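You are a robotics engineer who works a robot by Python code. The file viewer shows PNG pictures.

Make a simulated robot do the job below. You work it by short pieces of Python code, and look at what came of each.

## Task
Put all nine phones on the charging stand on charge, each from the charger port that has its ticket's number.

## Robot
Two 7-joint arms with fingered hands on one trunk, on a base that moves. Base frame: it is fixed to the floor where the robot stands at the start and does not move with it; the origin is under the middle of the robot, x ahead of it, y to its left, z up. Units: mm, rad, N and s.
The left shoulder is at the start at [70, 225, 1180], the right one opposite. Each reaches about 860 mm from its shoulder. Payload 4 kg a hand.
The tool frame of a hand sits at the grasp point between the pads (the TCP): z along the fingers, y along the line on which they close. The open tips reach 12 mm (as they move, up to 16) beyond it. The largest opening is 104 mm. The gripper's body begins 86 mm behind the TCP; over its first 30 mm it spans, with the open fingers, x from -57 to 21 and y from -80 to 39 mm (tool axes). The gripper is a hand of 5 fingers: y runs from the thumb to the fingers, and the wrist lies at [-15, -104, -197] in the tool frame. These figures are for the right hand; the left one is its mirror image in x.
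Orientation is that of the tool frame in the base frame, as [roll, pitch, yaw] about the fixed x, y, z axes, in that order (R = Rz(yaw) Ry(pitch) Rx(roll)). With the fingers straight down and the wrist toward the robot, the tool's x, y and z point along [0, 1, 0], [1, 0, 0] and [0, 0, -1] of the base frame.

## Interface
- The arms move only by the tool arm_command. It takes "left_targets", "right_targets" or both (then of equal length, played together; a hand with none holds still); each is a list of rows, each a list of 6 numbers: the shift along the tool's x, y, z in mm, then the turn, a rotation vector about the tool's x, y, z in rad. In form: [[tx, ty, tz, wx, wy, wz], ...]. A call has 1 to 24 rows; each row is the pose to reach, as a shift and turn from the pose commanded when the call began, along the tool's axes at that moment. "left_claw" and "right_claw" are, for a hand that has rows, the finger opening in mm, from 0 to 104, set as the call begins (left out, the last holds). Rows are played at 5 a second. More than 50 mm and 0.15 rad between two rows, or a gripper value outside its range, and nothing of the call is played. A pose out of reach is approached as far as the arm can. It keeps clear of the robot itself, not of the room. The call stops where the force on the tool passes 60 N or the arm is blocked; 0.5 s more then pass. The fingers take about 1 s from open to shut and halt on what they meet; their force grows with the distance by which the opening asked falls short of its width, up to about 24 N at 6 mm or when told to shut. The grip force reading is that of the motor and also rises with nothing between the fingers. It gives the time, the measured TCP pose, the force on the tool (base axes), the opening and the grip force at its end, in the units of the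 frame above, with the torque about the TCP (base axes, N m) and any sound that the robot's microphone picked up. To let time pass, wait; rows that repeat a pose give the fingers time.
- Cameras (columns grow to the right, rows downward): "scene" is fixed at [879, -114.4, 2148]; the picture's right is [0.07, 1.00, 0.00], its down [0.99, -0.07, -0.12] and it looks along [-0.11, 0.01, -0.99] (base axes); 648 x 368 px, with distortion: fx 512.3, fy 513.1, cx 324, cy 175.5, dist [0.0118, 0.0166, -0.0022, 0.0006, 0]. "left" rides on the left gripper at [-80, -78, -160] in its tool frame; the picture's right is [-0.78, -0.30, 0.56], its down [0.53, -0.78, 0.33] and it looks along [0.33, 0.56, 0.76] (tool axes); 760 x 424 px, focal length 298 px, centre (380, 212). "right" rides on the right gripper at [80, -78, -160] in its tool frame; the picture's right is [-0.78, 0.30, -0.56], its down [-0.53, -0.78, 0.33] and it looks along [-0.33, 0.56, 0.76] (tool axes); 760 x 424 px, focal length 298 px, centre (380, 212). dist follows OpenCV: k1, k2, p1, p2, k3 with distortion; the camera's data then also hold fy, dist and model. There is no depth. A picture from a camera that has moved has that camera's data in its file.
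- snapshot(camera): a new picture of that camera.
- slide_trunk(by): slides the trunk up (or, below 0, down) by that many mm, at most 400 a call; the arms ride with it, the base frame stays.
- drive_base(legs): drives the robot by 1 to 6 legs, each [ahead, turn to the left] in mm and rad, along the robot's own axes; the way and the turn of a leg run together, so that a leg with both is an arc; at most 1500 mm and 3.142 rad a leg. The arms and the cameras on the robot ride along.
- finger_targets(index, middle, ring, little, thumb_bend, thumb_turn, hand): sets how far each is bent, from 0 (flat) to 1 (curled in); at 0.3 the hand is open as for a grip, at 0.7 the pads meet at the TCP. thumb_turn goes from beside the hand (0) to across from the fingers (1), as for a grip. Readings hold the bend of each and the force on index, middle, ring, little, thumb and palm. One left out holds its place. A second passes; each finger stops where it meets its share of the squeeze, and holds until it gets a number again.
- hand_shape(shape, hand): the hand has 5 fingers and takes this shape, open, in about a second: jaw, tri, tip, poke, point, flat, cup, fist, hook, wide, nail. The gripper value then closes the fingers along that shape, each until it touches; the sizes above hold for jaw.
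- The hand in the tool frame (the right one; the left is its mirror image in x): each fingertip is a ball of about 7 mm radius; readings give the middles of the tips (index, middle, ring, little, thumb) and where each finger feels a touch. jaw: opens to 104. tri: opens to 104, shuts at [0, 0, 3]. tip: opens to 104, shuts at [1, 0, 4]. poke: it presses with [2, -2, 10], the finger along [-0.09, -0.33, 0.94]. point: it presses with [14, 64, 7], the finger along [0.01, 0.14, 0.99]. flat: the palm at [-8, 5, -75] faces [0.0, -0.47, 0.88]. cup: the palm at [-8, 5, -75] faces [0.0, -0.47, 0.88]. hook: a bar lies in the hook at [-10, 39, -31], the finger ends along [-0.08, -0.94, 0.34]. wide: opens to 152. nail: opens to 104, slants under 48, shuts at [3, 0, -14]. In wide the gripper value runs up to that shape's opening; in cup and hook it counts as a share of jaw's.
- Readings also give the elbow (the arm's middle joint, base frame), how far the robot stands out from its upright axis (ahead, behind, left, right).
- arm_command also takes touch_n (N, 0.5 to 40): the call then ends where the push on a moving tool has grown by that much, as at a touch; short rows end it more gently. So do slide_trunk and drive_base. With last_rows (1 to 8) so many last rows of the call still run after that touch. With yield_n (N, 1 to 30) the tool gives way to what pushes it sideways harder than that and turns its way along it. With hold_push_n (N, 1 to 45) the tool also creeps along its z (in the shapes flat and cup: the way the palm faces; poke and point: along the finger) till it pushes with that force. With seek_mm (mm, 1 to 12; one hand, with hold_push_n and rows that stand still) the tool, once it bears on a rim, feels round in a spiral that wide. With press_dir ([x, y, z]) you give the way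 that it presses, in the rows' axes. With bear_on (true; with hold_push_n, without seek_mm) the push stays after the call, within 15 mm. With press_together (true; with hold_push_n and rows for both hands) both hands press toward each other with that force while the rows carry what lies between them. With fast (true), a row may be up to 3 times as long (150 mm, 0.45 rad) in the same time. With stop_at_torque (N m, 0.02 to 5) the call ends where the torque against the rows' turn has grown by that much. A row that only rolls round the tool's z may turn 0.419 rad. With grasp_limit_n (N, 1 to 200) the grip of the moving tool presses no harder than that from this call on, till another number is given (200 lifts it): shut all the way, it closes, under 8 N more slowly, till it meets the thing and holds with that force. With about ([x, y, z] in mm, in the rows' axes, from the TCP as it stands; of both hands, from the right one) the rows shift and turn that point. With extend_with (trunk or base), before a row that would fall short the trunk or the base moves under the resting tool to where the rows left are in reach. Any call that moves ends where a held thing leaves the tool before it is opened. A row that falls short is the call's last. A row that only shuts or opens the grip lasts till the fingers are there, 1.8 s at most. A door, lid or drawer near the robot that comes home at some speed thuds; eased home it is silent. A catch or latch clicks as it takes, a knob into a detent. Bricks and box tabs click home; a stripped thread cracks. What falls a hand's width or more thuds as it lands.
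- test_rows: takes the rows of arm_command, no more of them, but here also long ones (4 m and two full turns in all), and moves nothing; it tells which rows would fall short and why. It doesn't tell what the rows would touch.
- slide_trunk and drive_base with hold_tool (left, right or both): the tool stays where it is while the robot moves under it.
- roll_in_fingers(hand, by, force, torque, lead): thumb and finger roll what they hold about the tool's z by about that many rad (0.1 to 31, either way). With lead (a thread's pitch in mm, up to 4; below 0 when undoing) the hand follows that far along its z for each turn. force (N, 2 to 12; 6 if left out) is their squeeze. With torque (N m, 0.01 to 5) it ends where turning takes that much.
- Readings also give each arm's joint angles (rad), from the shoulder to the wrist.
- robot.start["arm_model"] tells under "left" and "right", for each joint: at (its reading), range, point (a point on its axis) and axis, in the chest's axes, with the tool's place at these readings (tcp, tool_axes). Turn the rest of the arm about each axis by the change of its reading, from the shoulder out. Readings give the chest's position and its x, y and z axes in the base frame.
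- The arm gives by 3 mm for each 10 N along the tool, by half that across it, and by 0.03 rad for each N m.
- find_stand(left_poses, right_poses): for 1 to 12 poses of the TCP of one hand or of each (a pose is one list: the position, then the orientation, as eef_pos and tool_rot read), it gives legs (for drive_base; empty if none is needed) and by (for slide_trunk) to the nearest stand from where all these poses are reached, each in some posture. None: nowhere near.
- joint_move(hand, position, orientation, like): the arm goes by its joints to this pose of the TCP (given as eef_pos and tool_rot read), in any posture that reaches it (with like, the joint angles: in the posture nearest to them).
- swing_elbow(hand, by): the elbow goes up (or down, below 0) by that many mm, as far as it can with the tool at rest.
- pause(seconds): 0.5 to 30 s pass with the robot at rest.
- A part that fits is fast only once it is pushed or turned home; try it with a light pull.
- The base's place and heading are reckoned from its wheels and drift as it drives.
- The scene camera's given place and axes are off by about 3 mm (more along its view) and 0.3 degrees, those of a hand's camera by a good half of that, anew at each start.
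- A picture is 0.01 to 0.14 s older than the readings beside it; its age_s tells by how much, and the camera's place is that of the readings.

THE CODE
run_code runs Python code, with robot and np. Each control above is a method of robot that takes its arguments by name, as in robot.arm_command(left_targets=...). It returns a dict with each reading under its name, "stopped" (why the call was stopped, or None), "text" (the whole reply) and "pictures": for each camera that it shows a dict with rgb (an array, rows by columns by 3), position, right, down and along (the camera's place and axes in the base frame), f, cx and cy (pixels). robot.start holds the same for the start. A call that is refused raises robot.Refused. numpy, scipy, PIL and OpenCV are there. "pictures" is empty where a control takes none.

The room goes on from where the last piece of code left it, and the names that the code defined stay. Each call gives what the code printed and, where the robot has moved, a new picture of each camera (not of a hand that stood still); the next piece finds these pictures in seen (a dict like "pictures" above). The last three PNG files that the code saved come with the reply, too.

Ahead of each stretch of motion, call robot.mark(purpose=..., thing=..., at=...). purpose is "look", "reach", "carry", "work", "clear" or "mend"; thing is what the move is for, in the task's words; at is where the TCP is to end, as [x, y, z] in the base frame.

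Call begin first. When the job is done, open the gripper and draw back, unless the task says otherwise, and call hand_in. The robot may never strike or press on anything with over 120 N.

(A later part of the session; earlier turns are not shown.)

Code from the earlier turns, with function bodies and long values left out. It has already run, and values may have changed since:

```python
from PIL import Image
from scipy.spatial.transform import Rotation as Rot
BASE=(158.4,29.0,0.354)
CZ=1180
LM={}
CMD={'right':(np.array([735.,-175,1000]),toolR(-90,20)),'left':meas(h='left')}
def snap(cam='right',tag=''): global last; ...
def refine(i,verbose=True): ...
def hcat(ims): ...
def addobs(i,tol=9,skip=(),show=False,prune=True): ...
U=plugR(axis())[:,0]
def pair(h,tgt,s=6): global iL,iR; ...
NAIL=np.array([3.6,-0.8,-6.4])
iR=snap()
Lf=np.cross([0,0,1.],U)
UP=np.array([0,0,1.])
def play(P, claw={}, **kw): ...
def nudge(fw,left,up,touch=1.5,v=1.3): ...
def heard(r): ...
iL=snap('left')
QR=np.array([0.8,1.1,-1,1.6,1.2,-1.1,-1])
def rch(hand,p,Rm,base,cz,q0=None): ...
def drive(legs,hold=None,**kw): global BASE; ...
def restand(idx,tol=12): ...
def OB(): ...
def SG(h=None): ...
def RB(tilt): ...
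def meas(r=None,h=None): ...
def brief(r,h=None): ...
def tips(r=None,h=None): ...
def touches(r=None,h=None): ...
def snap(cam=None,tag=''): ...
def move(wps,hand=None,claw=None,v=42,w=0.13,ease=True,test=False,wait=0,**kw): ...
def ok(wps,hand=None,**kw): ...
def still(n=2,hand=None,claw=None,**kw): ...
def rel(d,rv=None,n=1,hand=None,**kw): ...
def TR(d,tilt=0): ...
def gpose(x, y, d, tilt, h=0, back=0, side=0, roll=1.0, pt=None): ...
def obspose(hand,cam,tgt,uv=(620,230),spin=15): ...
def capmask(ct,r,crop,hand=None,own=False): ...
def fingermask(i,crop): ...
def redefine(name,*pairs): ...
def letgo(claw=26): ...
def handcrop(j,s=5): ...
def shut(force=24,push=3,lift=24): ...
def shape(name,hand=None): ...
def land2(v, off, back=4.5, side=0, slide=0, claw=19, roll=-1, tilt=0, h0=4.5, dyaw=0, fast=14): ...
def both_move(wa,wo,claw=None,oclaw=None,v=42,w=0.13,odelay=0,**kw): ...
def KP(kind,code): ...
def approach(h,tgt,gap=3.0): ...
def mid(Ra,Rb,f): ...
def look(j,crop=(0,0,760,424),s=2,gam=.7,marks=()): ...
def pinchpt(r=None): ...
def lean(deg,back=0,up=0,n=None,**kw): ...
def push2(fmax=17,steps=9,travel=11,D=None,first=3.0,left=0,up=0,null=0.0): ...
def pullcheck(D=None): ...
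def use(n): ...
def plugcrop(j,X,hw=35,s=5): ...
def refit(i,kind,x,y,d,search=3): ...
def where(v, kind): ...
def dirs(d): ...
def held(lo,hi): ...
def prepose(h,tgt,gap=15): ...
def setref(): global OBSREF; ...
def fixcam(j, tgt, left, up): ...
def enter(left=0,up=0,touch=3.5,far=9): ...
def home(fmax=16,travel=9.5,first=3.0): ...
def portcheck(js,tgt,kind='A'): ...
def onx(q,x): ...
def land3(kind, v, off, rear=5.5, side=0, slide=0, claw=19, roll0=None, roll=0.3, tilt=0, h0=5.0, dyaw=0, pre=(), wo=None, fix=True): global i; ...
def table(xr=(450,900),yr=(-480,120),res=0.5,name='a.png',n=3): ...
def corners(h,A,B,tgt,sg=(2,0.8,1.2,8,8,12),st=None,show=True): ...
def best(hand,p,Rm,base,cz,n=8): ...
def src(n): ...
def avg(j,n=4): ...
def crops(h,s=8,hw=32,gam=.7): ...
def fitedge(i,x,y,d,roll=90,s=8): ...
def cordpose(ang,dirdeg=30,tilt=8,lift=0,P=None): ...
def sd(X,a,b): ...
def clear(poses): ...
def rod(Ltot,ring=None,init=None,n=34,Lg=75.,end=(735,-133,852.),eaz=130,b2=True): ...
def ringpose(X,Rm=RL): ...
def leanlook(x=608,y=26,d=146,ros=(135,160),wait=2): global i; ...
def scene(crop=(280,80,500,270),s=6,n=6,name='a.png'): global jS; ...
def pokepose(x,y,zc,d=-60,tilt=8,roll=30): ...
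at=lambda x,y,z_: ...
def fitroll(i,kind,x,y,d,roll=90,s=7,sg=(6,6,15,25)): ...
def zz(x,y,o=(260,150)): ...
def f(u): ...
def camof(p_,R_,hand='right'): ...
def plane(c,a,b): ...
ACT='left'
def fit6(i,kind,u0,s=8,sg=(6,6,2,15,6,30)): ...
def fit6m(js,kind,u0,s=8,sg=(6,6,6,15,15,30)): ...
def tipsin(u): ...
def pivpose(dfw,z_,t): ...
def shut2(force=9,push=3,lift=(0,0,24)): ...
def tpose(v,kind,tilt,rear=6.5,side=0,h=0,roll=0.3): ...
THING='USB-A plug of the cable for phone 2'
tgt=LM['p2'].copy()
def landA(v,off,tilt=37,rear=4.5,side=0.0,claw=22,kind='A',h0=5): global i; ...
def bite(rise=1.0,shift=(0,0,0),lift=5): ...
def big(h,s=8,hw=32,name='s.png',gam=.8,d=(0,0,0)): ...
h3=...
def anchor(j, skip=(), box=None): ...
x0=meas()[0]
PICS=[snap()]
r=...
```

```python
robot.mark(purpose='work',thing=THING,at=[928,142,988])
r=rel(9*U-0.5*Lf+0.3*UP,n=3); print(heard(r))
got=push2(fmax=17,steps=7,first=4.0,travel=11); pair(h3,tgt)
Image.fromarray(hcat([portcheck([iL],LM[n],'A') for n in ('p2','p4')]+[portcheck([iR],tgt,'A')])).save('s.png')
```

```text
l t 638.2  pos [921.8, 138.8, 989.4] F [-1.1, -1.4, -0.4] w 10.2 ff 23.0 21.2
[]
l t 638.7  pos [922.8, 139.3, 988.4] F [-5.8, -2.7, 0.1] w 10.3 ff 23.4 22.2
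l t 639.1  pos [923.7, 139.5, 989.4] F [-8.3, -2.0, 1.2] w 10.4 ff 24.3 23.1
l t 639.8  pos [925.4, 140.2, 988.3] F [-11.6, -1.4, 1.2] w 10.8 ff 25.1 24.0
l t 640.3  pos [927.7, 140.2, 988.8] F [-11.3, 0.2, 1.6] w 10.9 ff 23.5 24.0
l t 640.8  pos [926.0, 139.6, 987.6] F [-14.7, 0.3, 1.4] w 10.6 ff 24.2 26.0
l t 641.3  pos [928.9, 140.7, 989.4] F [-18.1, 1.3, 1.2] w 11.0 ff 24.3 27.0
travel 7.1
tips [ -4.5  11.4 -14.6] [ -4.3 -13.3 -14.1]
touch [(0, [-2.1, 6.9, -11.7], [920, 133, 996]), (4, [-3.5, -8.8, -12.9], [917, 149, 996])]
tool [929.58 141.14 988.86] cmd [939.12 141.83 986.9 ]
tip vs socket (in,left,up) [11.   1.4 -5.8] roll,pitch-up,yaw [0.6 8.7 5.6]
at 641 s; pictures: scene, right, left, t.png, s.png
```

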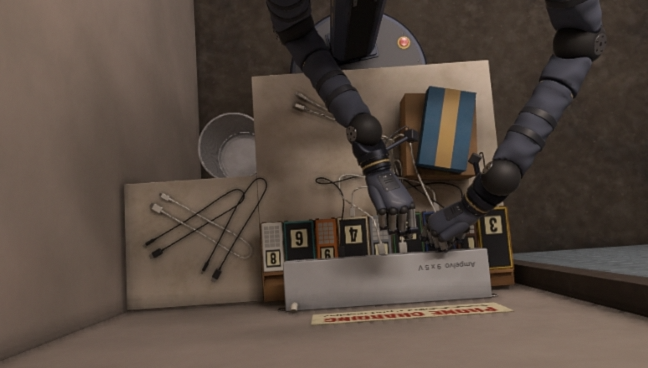

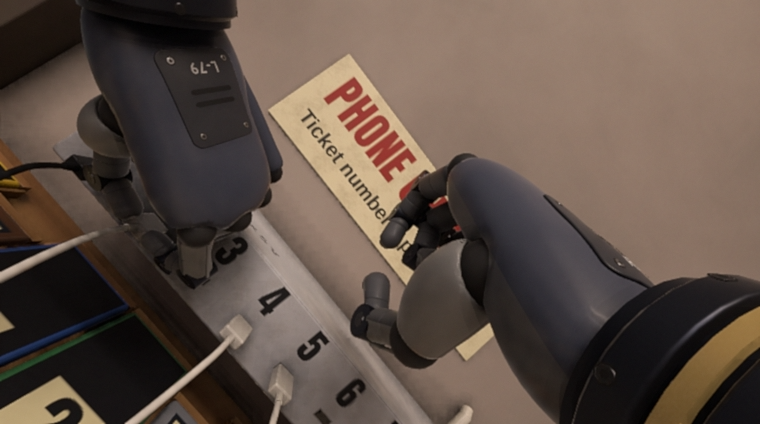

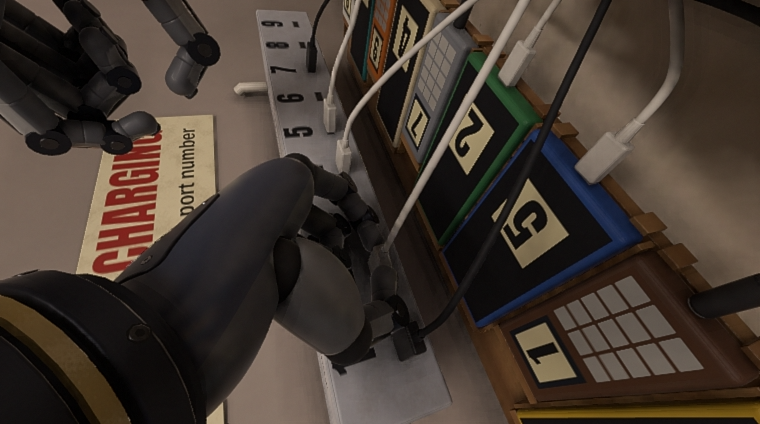

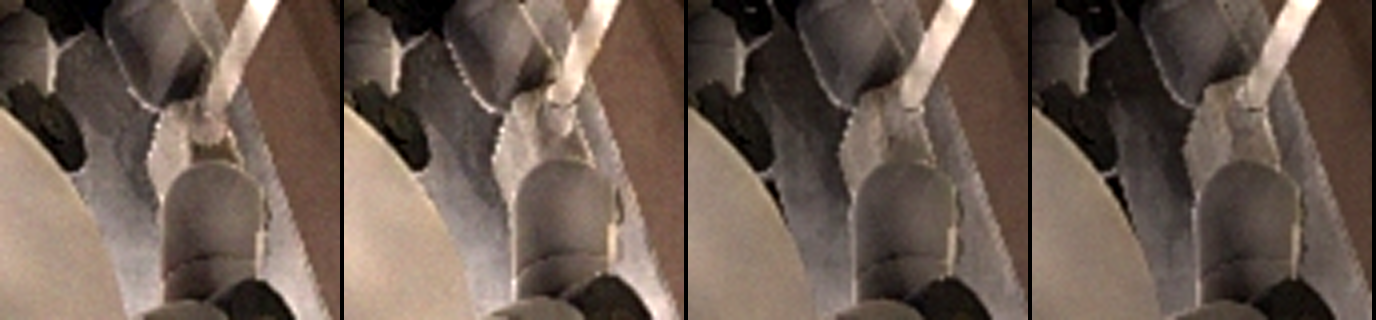

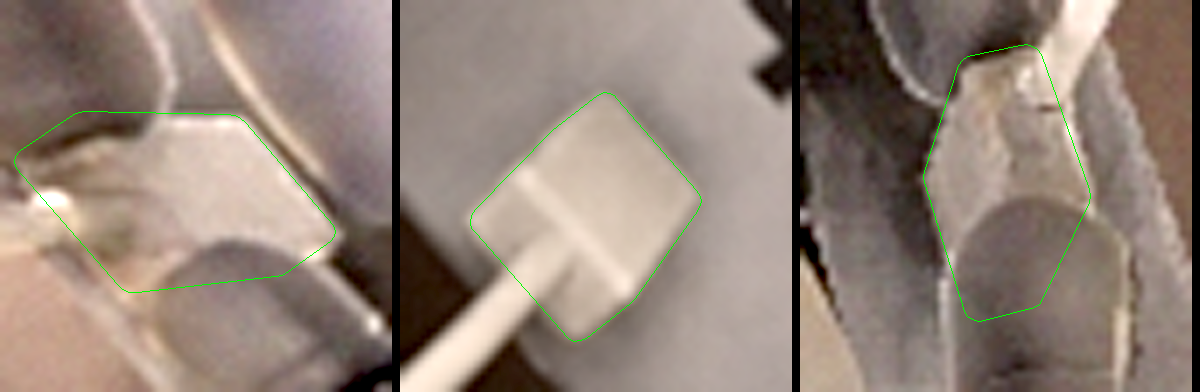

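```python
robot.mark(purpose='mend',thing=THING,at=[914,142,988])
p0,R0=CMD[ACT]
r=play({ACT:[(np.array([x,y,986.8]),R0) for x,y in((935,141.6),(930,141.4),(925,141.3),(921,141.3),(918,141.3),(915.5,141.3))]}); print(heard(r)); tips()
for k in range(4):
    r=rel(-1.5*U); print(heard(r)) if heard(r) else None
    if r['left_force'][0]<3: break
tips(); touches(); pair(h3,tgt)
```

```text
l t 642.9  pos [920.3, 140.3, 988.4] F [7.9, -1.4, 0.1] w 8.6 ff 20.1 19.2
[]
tips [ -2.5  10.3 -13.3] [ -1.  -13.6 -14.9]
l t 643.5  pos [913.9, 140.9, 988.1] F [0.0, -0.4, 0.2] w 9.7 ff 11.7 11.5
['heard: pop']
tips [ -3.3  10.7 -13.6] [ -4.2 -14.1 -14.6]
touch [(0, [-3.4, 7.1, -13.5], [902, 133, 995]), (4, [-3.4, -8.9, -15.8], [900, 149, 997])]
tool [914.12 141.58 987.74] cmd [914.   141.31 986.8 ]
tip vs socket (in,left,up) [-4.5  1.8 -6.9] roll,pitch-up,yaw [0.5 8.7 5.8]
at 643 s; pictures: scene, right, left, s.png
```

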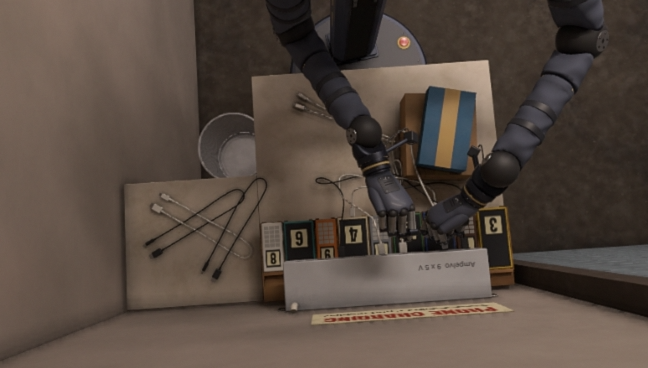

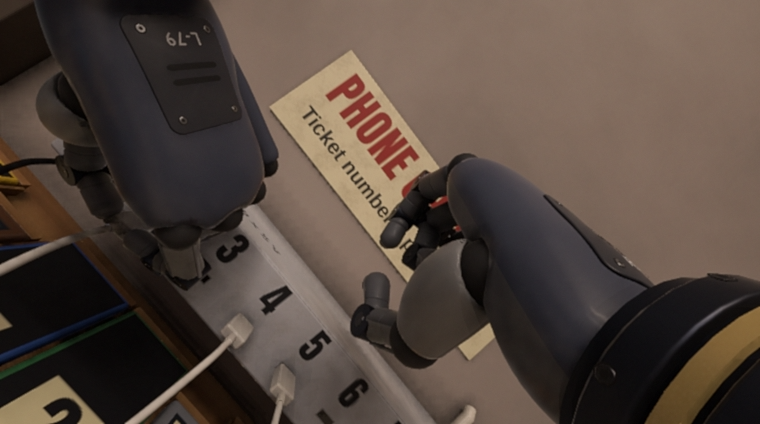

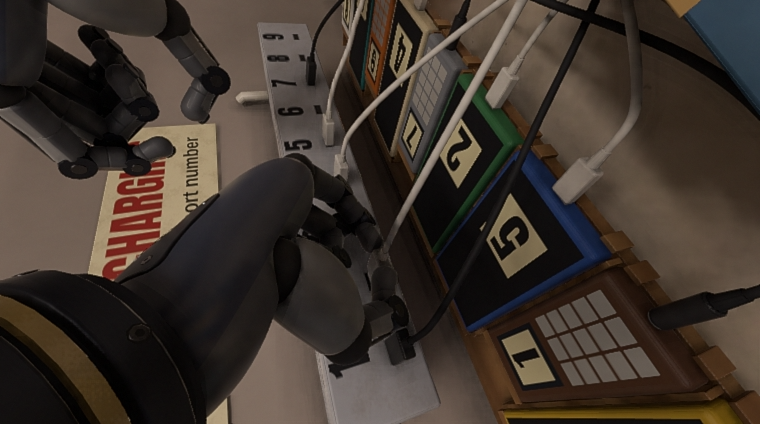

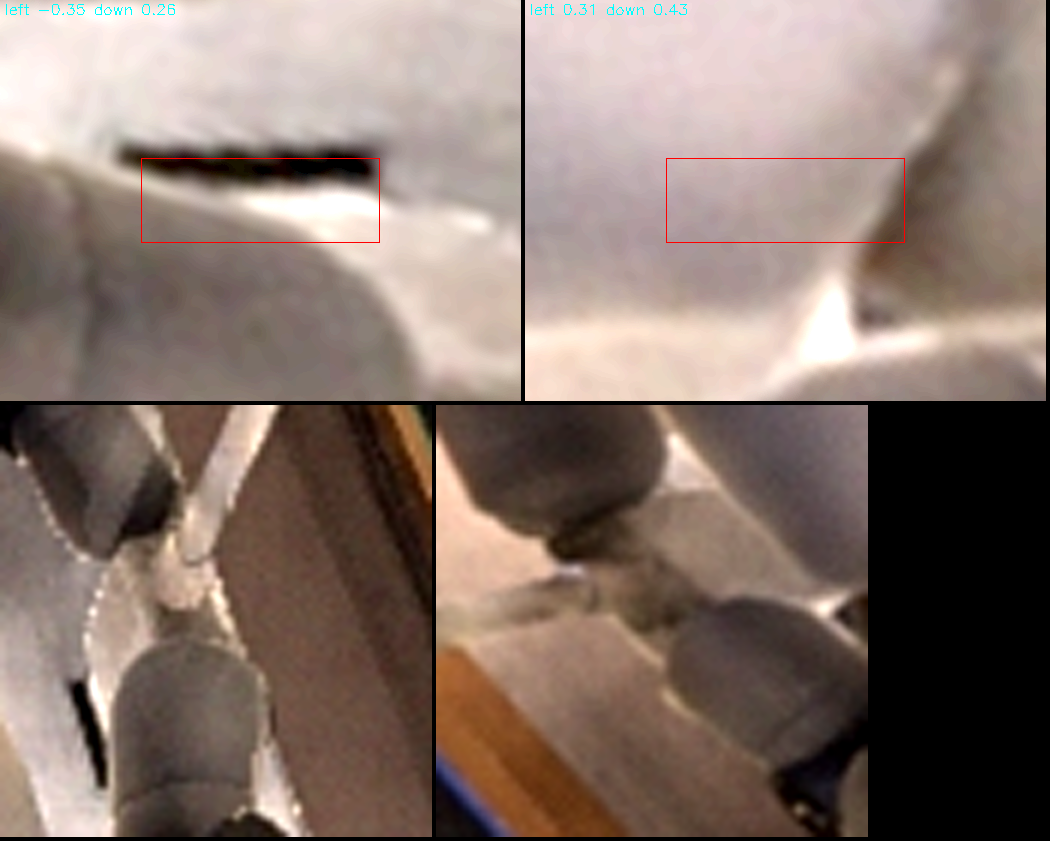

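```python
robot.mark(purpose='work',thing=THING,at=[928,141,988])
r=nudge(4.5,-0.9,0.2,v=1.6); touches(); pair(h3,tgt)
```

```text
l t 645.2  pos [917.6, 139.1, 988.2] F [-0.6, -0.7, -0.1] w 9.7 ff 11.3 10.7
tips [ -3.3  10.7 -13.6] [ -3.3 -14.1 -15. ]
touch [(0, [-3.2, 7.1, -12.9], [907, 131, 995]), (4, [-2.9, -9.0, -13.9], [905, 147, 996])]
tool [918.47 140.2  988.2 ] cmd [918.49 140.38 987.  ]
tip vs socket (in,left,up) [-0.1  0.4 -6.4] roll,pitch-up,yaw [0.5 8.8 5.8]
at 645 s; pictures: scene, left, s.png
```

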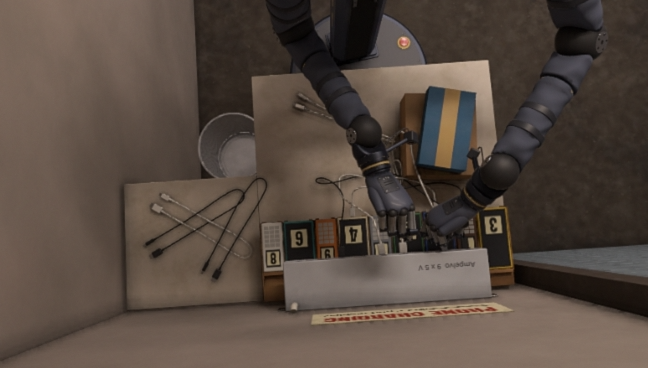

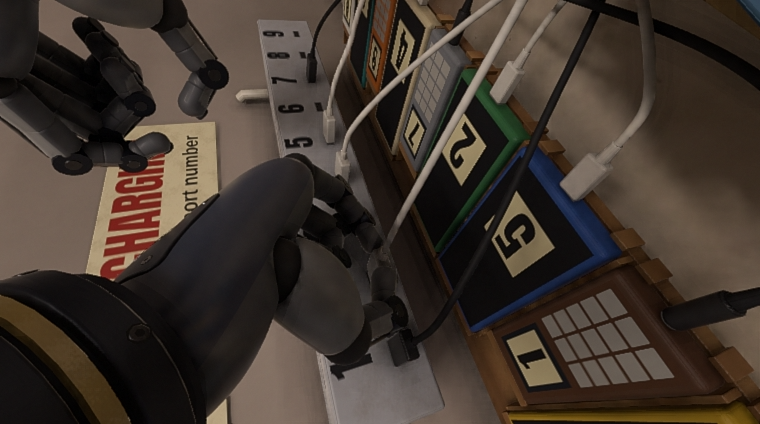

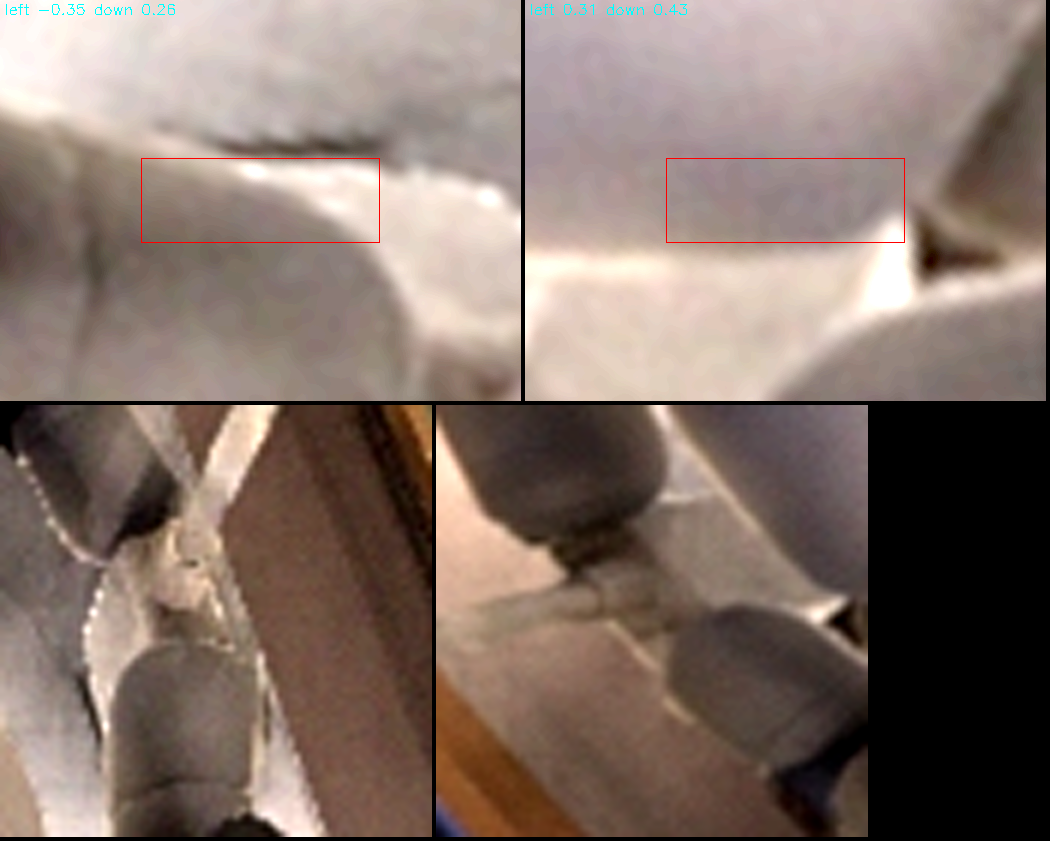

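```python
r=enter(0.2,0,touch=3.5,far=7); print(heard(r)); touches(); pair(h3,tgt)
```

```text
l t 646.6 stopped in row 4 touch pos [918.9, 139.6, 987.6] F [-1.1, -0.8, 0.2] w 9.4 ff 16.9 16.8
tips [ -3.4  11.3 -13.7] [ -2.4 -14.  -14.6]
in 1.3
[]
touch [(0, [0.2, 6.8, -8.4], [914, 132, 994]), (4, [0.8, -8.8, -9.7], [912, 148, 995])]
tool [919.39 139.81 987.64] cmd [918.91 140.6  987.  ]
tip vs socket (in,left,up) [ 0.8  0.  -7. ] roll,pitch-up,yaw [0.6 8.8 5.8]
at 647 s; pictures: scene, s.png
```

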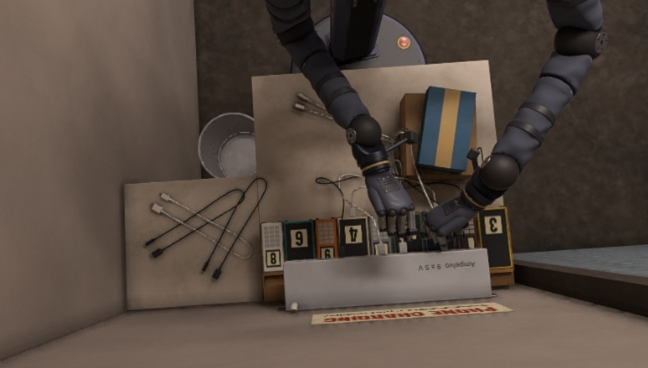

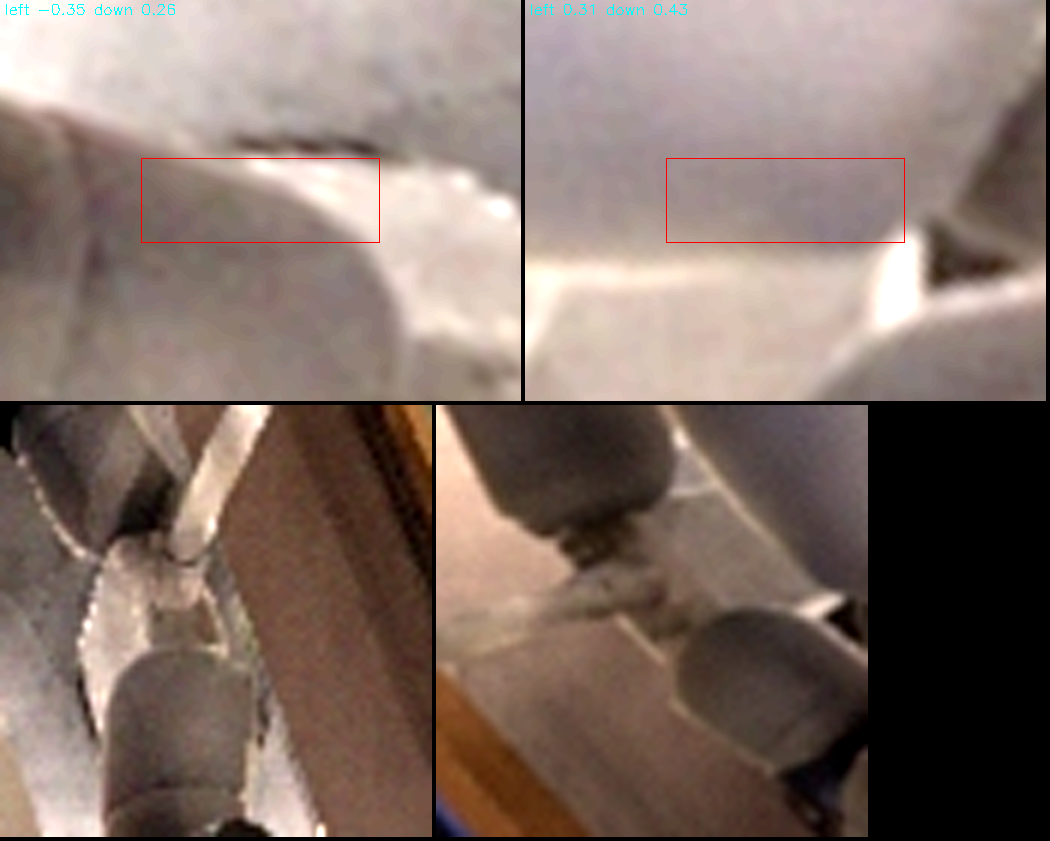

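```python
got=push2(fmax=15,steps=8,first=4.0,travel=12,left=0.3); pair(h3,tgt)
Image.fromarray(hcat([portcheck([iL],LM[n],'A') for n in ('p2','p4')]+[portcheck([iR],tgt,'A')])).save('a.png')
```

```text
l t 647.2  pos [920.8, 139.4, 990.3] F [-6.1, -3.0, 0.0] w 11.0 ff 20.8 18.4
l t 647.9  pos [921.9, 139.7, 988.9] F [-7.1, -1.5, 1.2] w 11.0 ff 22.8 22.0
l t 648.4  pos [922.7, 139.4, 988.4] F [-10.0, -1.1, 0.3] w 11.1 ff 23.2 23.2
l t 648.9  pos [927.6, 139.4, 987.5] F [-8.9, -0.2, 1.6] w 11.1 ff 23.6 23.9
['heard: snap'] in 8.7
travel 8.7
tips [ -4.9  11.9 -14.2] [ -3.9 -15.4 -14.2]
touch [(0, [-0.9, 7.0, -10.4], [920, 132, 994]), (4, [-1.2, -7.5, -9.9], [919, 146, 994])]
tool [928.04 140.16 988.69] cmd [930.51 140.83 987.  ]
tip vs socket (in,left,up) [ 9.4  0.4 -5.9] roll,pitch-up,yaw [0.5 8.8 5.7]
at 649 s; pictures: scene, left, t.png, s.png, a.png
```

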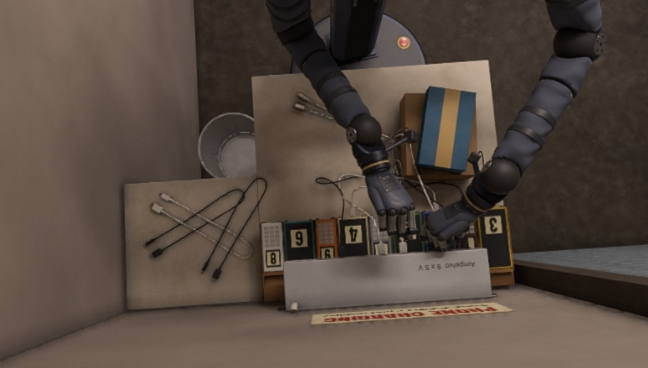

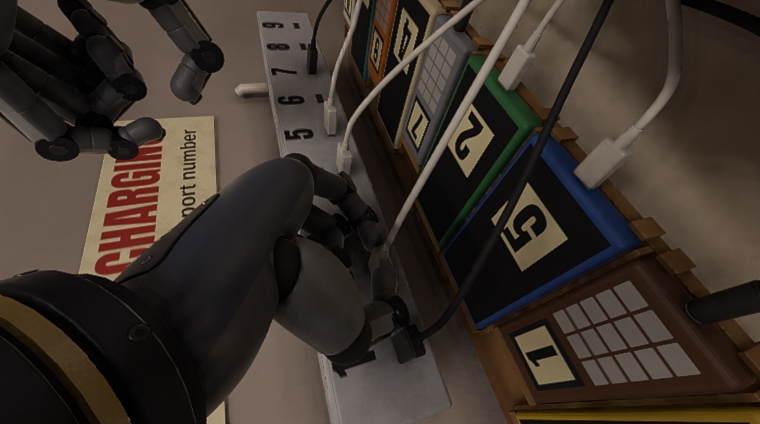

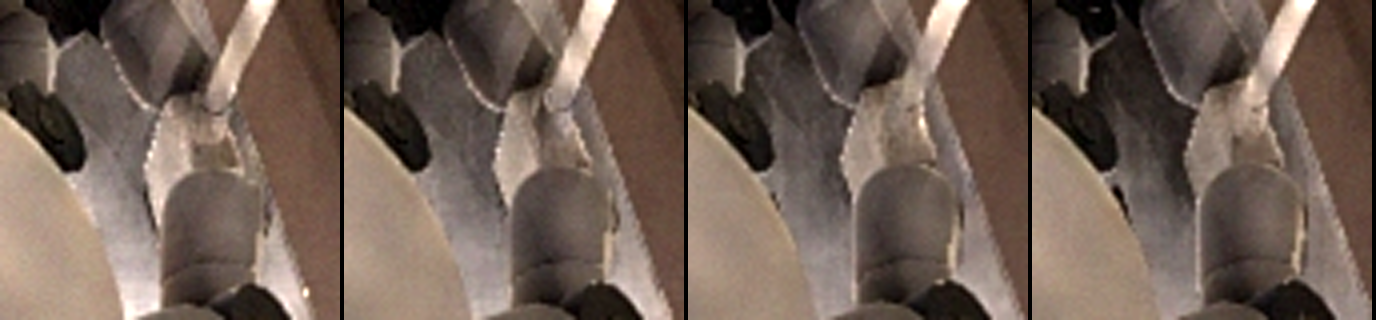

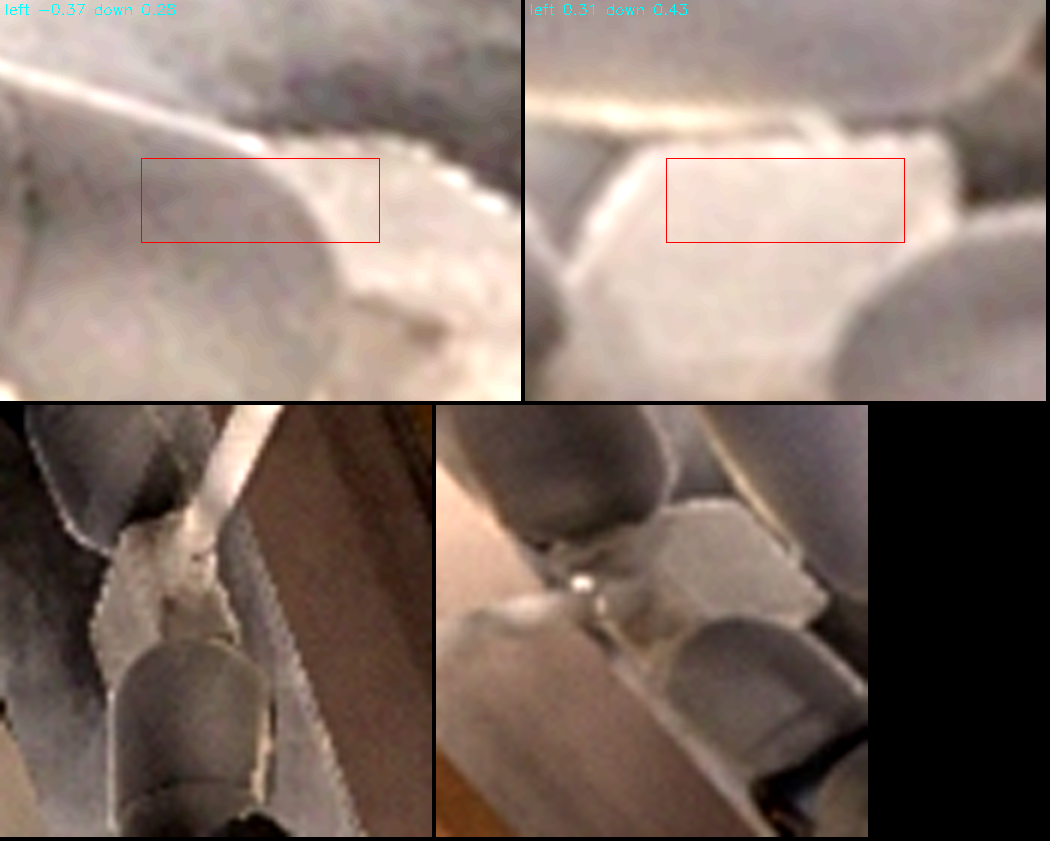

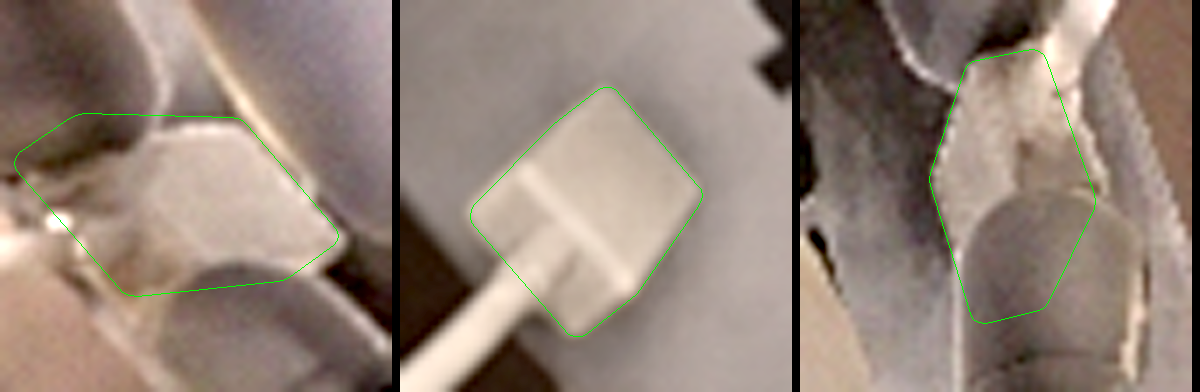

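```python
r=rel(2.6*U+0.8*Lf+0.6*UP); print(heard(r))
r=pullcheck(); r=letgo(17); use('p2'); print(heard(r))
iR=snap(); iL=snap(OB()); addobs(iR); refine(iR,False); anchor(iL)
Image.fromarray(hcat([portcheck([iL],LM[n],'A') for n in ('p2','p4')]+[portcheck([iR],tgt,'A')])).save('a.png')
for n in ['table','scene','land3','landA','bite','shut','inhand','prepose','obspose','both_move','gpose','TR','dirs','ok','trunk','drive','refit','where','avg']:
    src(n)
```

```text
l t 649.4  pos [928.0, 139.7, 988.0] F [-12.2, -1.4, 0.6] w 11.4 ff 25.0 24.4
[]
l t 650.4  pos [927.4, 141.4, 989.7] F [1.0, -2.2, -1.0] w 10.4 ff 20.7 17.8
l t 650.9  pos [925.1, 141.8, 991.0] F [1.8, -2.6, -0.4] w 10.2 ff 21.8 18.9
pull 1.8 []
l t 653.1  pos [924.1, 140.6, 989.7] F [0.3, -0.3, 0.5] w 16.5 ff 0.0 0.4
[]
at 653 s; pictures: scene, left, a.png
```

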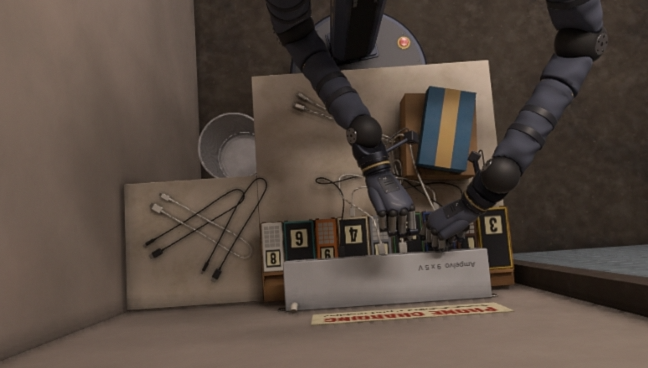

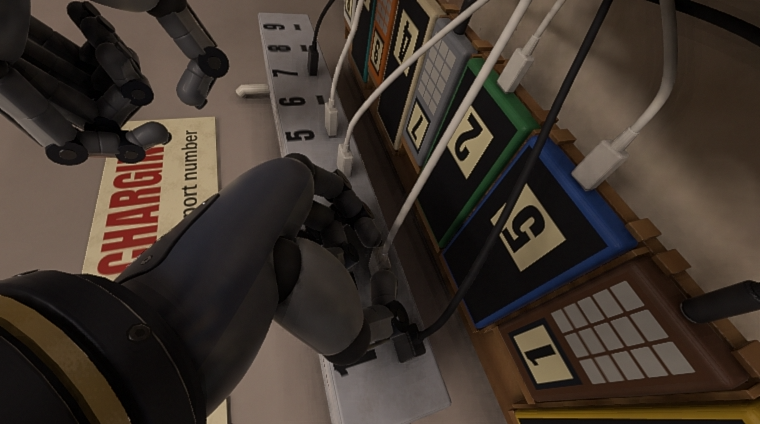

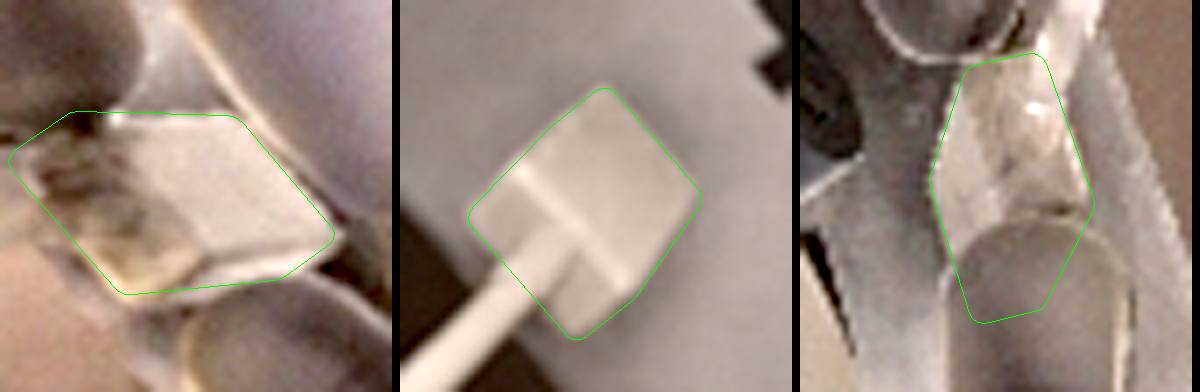

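```python
scene((270,70,520,260),5,name='a.png'); table((450,900),(-330,120),0.5,'b.png')
```

```text
at 653 s; pictures: a.png, b.png
```

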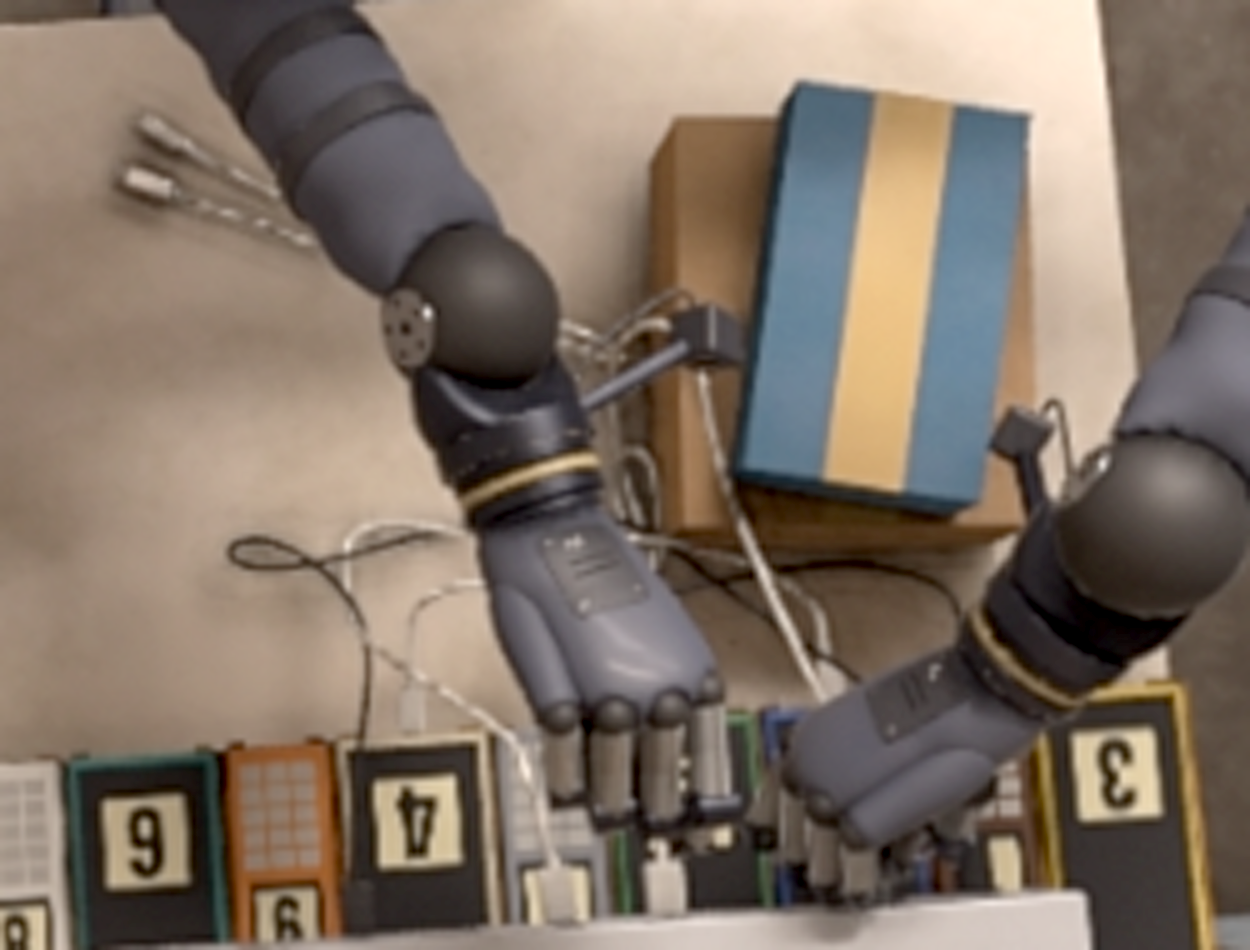

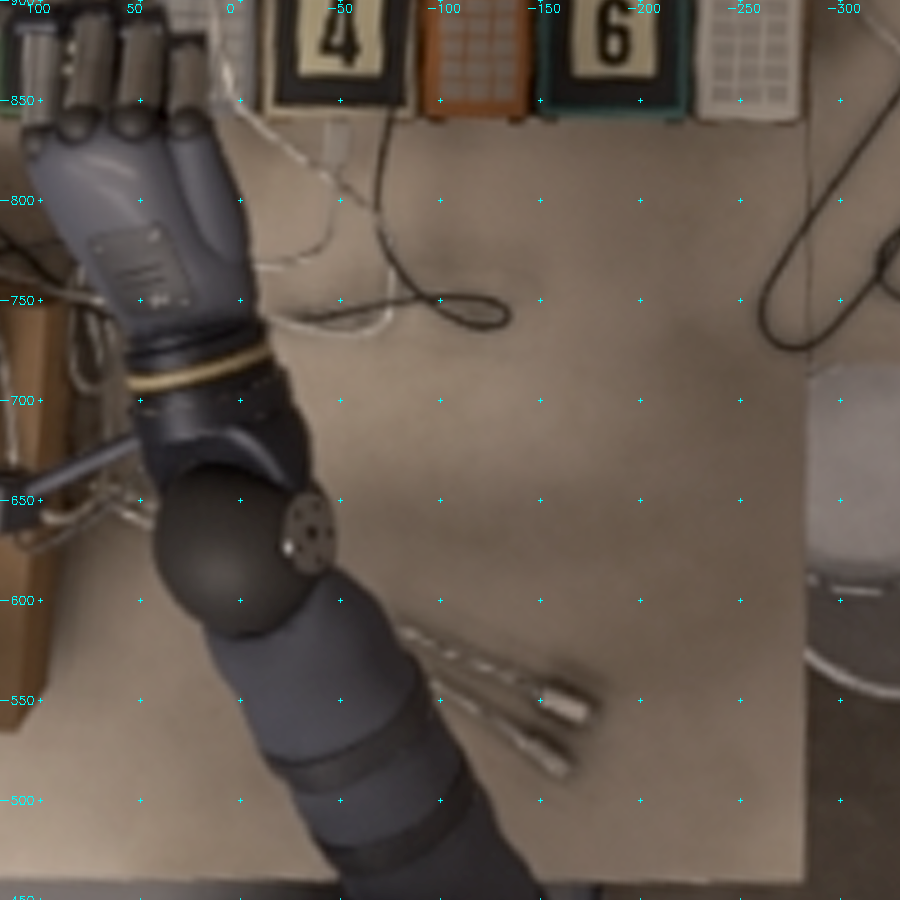

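```python
ACT='right'
print(BASE,CZ,last['chest position'],last['right_joint angles'])
for name,(x,y,d,tilt) in {'A':(548,-162,-113,37),'A42':(548,-162,-113,42),'C':(522,-152,-125,0),'C2':(590,-95,-115,0),'A2':(600,-90,-115,37)}.items():
    p_,R_=gpose(x,y,d,tilt,back=3)
    for cz in (1368,1420):
        print(name,cz,rch('right',p_,R_,BASE,cz),best('right',p_,R_,BASE,cz,n=5))
for cz in (1320,1368):
    p_,R_=gpose(912,96,0,40); p_[2]=990; print('p3',cz,rch('right',p_,R_,BASE,cz))
    p_,R_=gpose(825,283,0,0); p_[2]=897; print('s3',cz,rch('right',p_,R_,BASE,cz))
print(NAIL,QR)
ACT='left'
```

```text
(np.float64(288.0), np.float64(50.6), np.float64(0.158)) 1364.2 [289.7, 48.8, 1367.8] [0.005, 0.012, -0.293, 1.909, -0.62, -0.367, 0.272]
A 1368 e0 j4=1.9 m0.13(j6) ely-283 [(np.float64(0.39), [-0.5, 0.1, -0.5, 1.9, -1.0, -1.6, 0.9], [254, -218, 1073])]
A 1420 e0 j4=1.7 m0.16(j6) ely-290 [(np.float64(0.5), [-0.5, 0.1, -0.5, 1.7, 2.1, 1.5, -2.1], [262, -207, 1120])]
A42 1368 e0 j4=1.9 m0.17(j6) ely-249 [(np.float64(0.36), [-0.5, 0.1, -0.5, 1.9, -1.1, -1.6, 0.8], [258, -202, 1069])]
A42 1420 e0 j4=1.7 m0.13(j6) ely-270 [(np.float64(0.25), [-0.3, 0.3, -0.7, 1.7, -0.9, -1.8, 1.1], [318, -244, 1109])]
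C 1368 e0 j4=2.2 m0.35(j4) ely-391 [(np.float64(0.35), [-0.3, 0.8, -1.0, 2.2, -0.5, -1.6, 2.0], [360, -392, 1134])]
C 1420 e0 j4=2.0 m0.54(j6) ely-373 [(np.float64(0.54), [-0.3, 0.7, -1.0, 2.0, -0.6, -1.5, 2.1], [347, -373, 1171])]
C2 1368 e0 j4=2.1 m0.42(j4) ely-346 [(np.float64(0.42), [-0.2, 0.6, -0.9, 2.1, -0.5, -1.5, 1.7], [371, -347, 1096])]
C2 1420 e0 j4=1.9 m0.61(j4) ely-334 [(np.float64(0.61), [-0.2, 0.6, -1.0, 1.9, -0.5, -1.4, 1.8], [371, -334, 1140])]
A2 1368 e0 j4=1.7 m0.16(j6) ely-186 [(np.float64(0.33), [-0.3, -0.1, -0.5, 1.7, 2.1, 1.7, -2.3], [306, -144, 1049])]
A2 1420 e0 j4=1.6 m0.16(j6) ely-206 [(np.float64(0.33), [-0.3, -0.1, -0.5, 1.6, -1.1, -1.6, 1.0], [315, -138, 1100])]
p3 1320 e0 j4=1.6 m0.89(j4) ely-275
s3 1320 e0 j4=0.8 m0.31(j2) ely-68
p3 1368 e0 j4=1.5 m0.92(j2) ely-270
s3 1368 e0 j4=0.5 m0.21(j2) ely-40
[ 3.6 -0.8 -6.4] [ 0.8  1.1 -1.   1.6  1.2 -1.1 -1. ]
at 653 s; pictures: none, as the robot has not moved
```

```python
ACT='right'; WHITE=True; THING='cable for phone 3: charger plug'; tgt=LM['p3']; DEST=[912,96,990]
v=np.array([548,-162,-113.]); pg,Rg=gpose(*v,37,back=2.6,roll=.3)
pl,Rl=CMD['left']; po,Ro=obspose('left',(705,96+66,1100),LM['p3']+[-16,0,0])
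wo=[(pl+[-5,0,14],Rl),(pl+[-18,2,50],Rl),(mid(Rl,Ro,.6) is None) or (np.array([897,185,1090.]),mid(Rl,Ro,.6)),(po,Ro)]
pr,Rr=CMD['right']
wa=[(np.array([800,-40,1100.]),mid(Rr,Rg,.2)),(np.array([650,-130,1040.]),mid(Rr,Rg,.65)),(pg+[0,0,70],Rg),(pg+[0,0,32],Rg)]
print(po,pg, np.degrees(Rot.from_matrix(Rg@Rr.T).as_rotvec()))
print(ok(wa+[(pg,Rg)],'right'),ok(wo,'left'))
```

```text
[ 895.    206.46 1097.39] [ 547.14 -166.12  846.76] [-13.24  52.43 -59.17]
True True
at 653 s; pictures: scene
```

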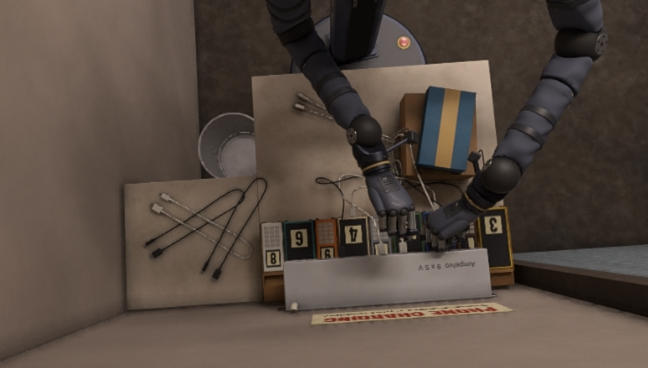

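```python
print(pg+Rg@[80,-78,-160],pg+Rg@[-15,-104,-197])
robot.mark(purpose='reach',thing=THING,at=pg.round(0).tolist())
r=both_move(wa,wo,claw=22,oclaw=17,odelay=0)
i=snap(); addobs(i); refine(i,False)
table((450,900),(-260,200),0.5,'b.png')
```

```text
[537.54  11.97 925.99] [ 492.25  -27.04 1012.57]
r t 657.2  pos [548.0, -169.3, 877.0] F [-0.3, -0.6, 0.3] w 21.7 ff 0.0 0.1
l t 657.2  pos [894.7, 204.6, 1098.9] F [0.3, 0.0, -0.6] w 16.5 ff 0.0 0.0
at 657 s; pictures: scene, right, left, b.png
```

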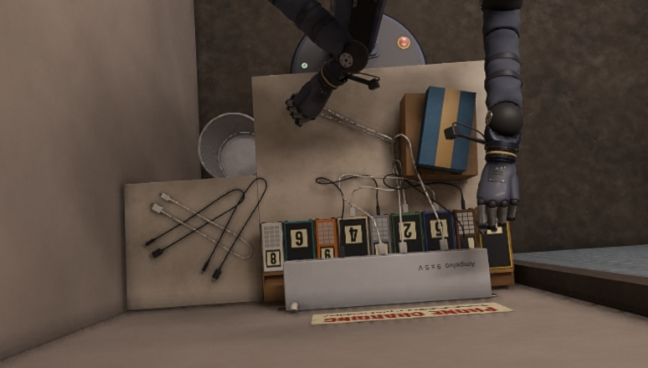

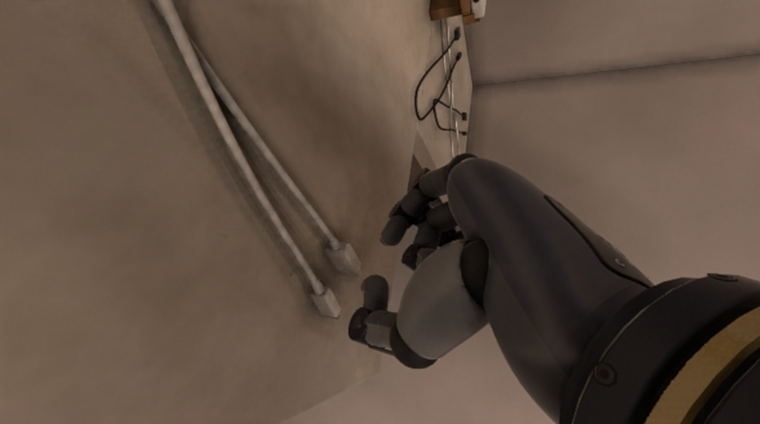

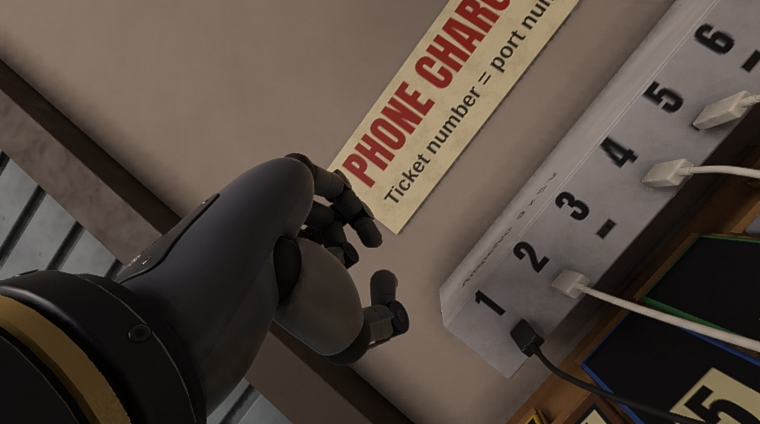

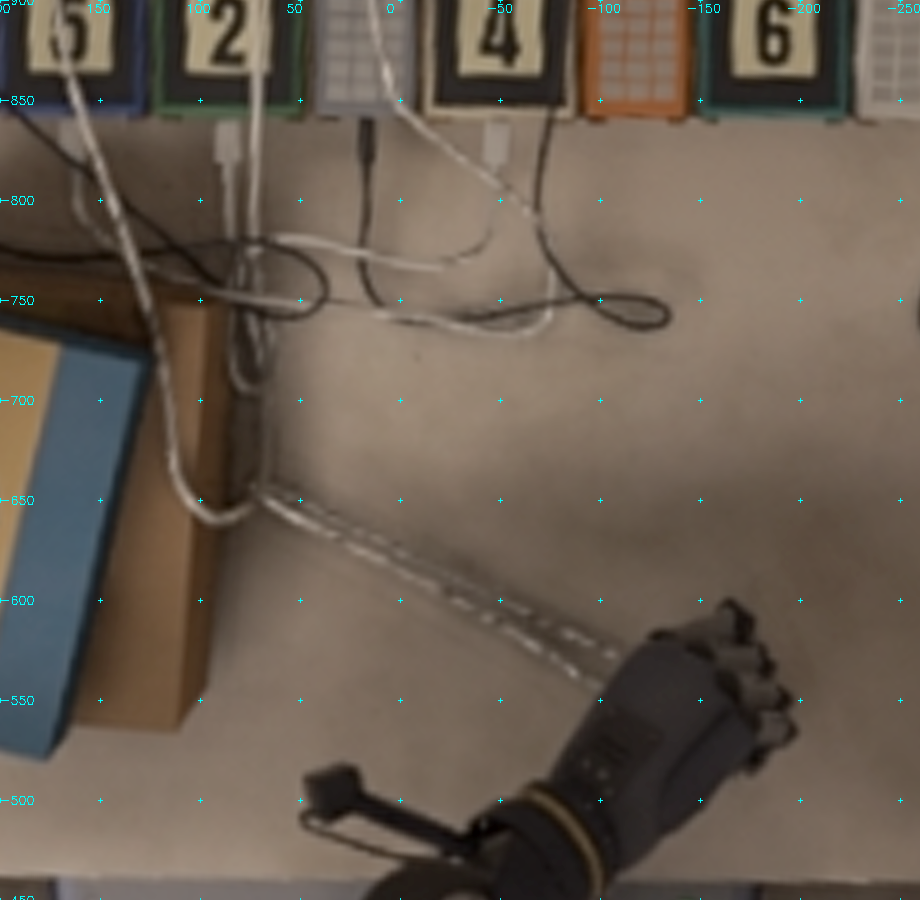

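```python
scene((370,115,440,195),12,n=10,name='a.png')
avg(i,4)
v,off,im=refit(i,'A',548,-162,-113,search=6)
vc,offc,imc=refit(i,'C',522,-152,-125,search=6)
Image.fromarray(hcat([im,imc,look(i,(290,215,400,335),5)])).save('s.png')
Image.fromarray(look(i,(100,0,400,340),3)).save('b.png')
```

```text
diff 4.16
plug [ 550.34 -169.81 -115.67] off [ 1.03 -1.55 -2.01]
plug [ 522.72 -156.75 -123.71] off [ 1.03 -1.55 -2.01]
at 657 s; pictures: a.png, s.png, b.png
```

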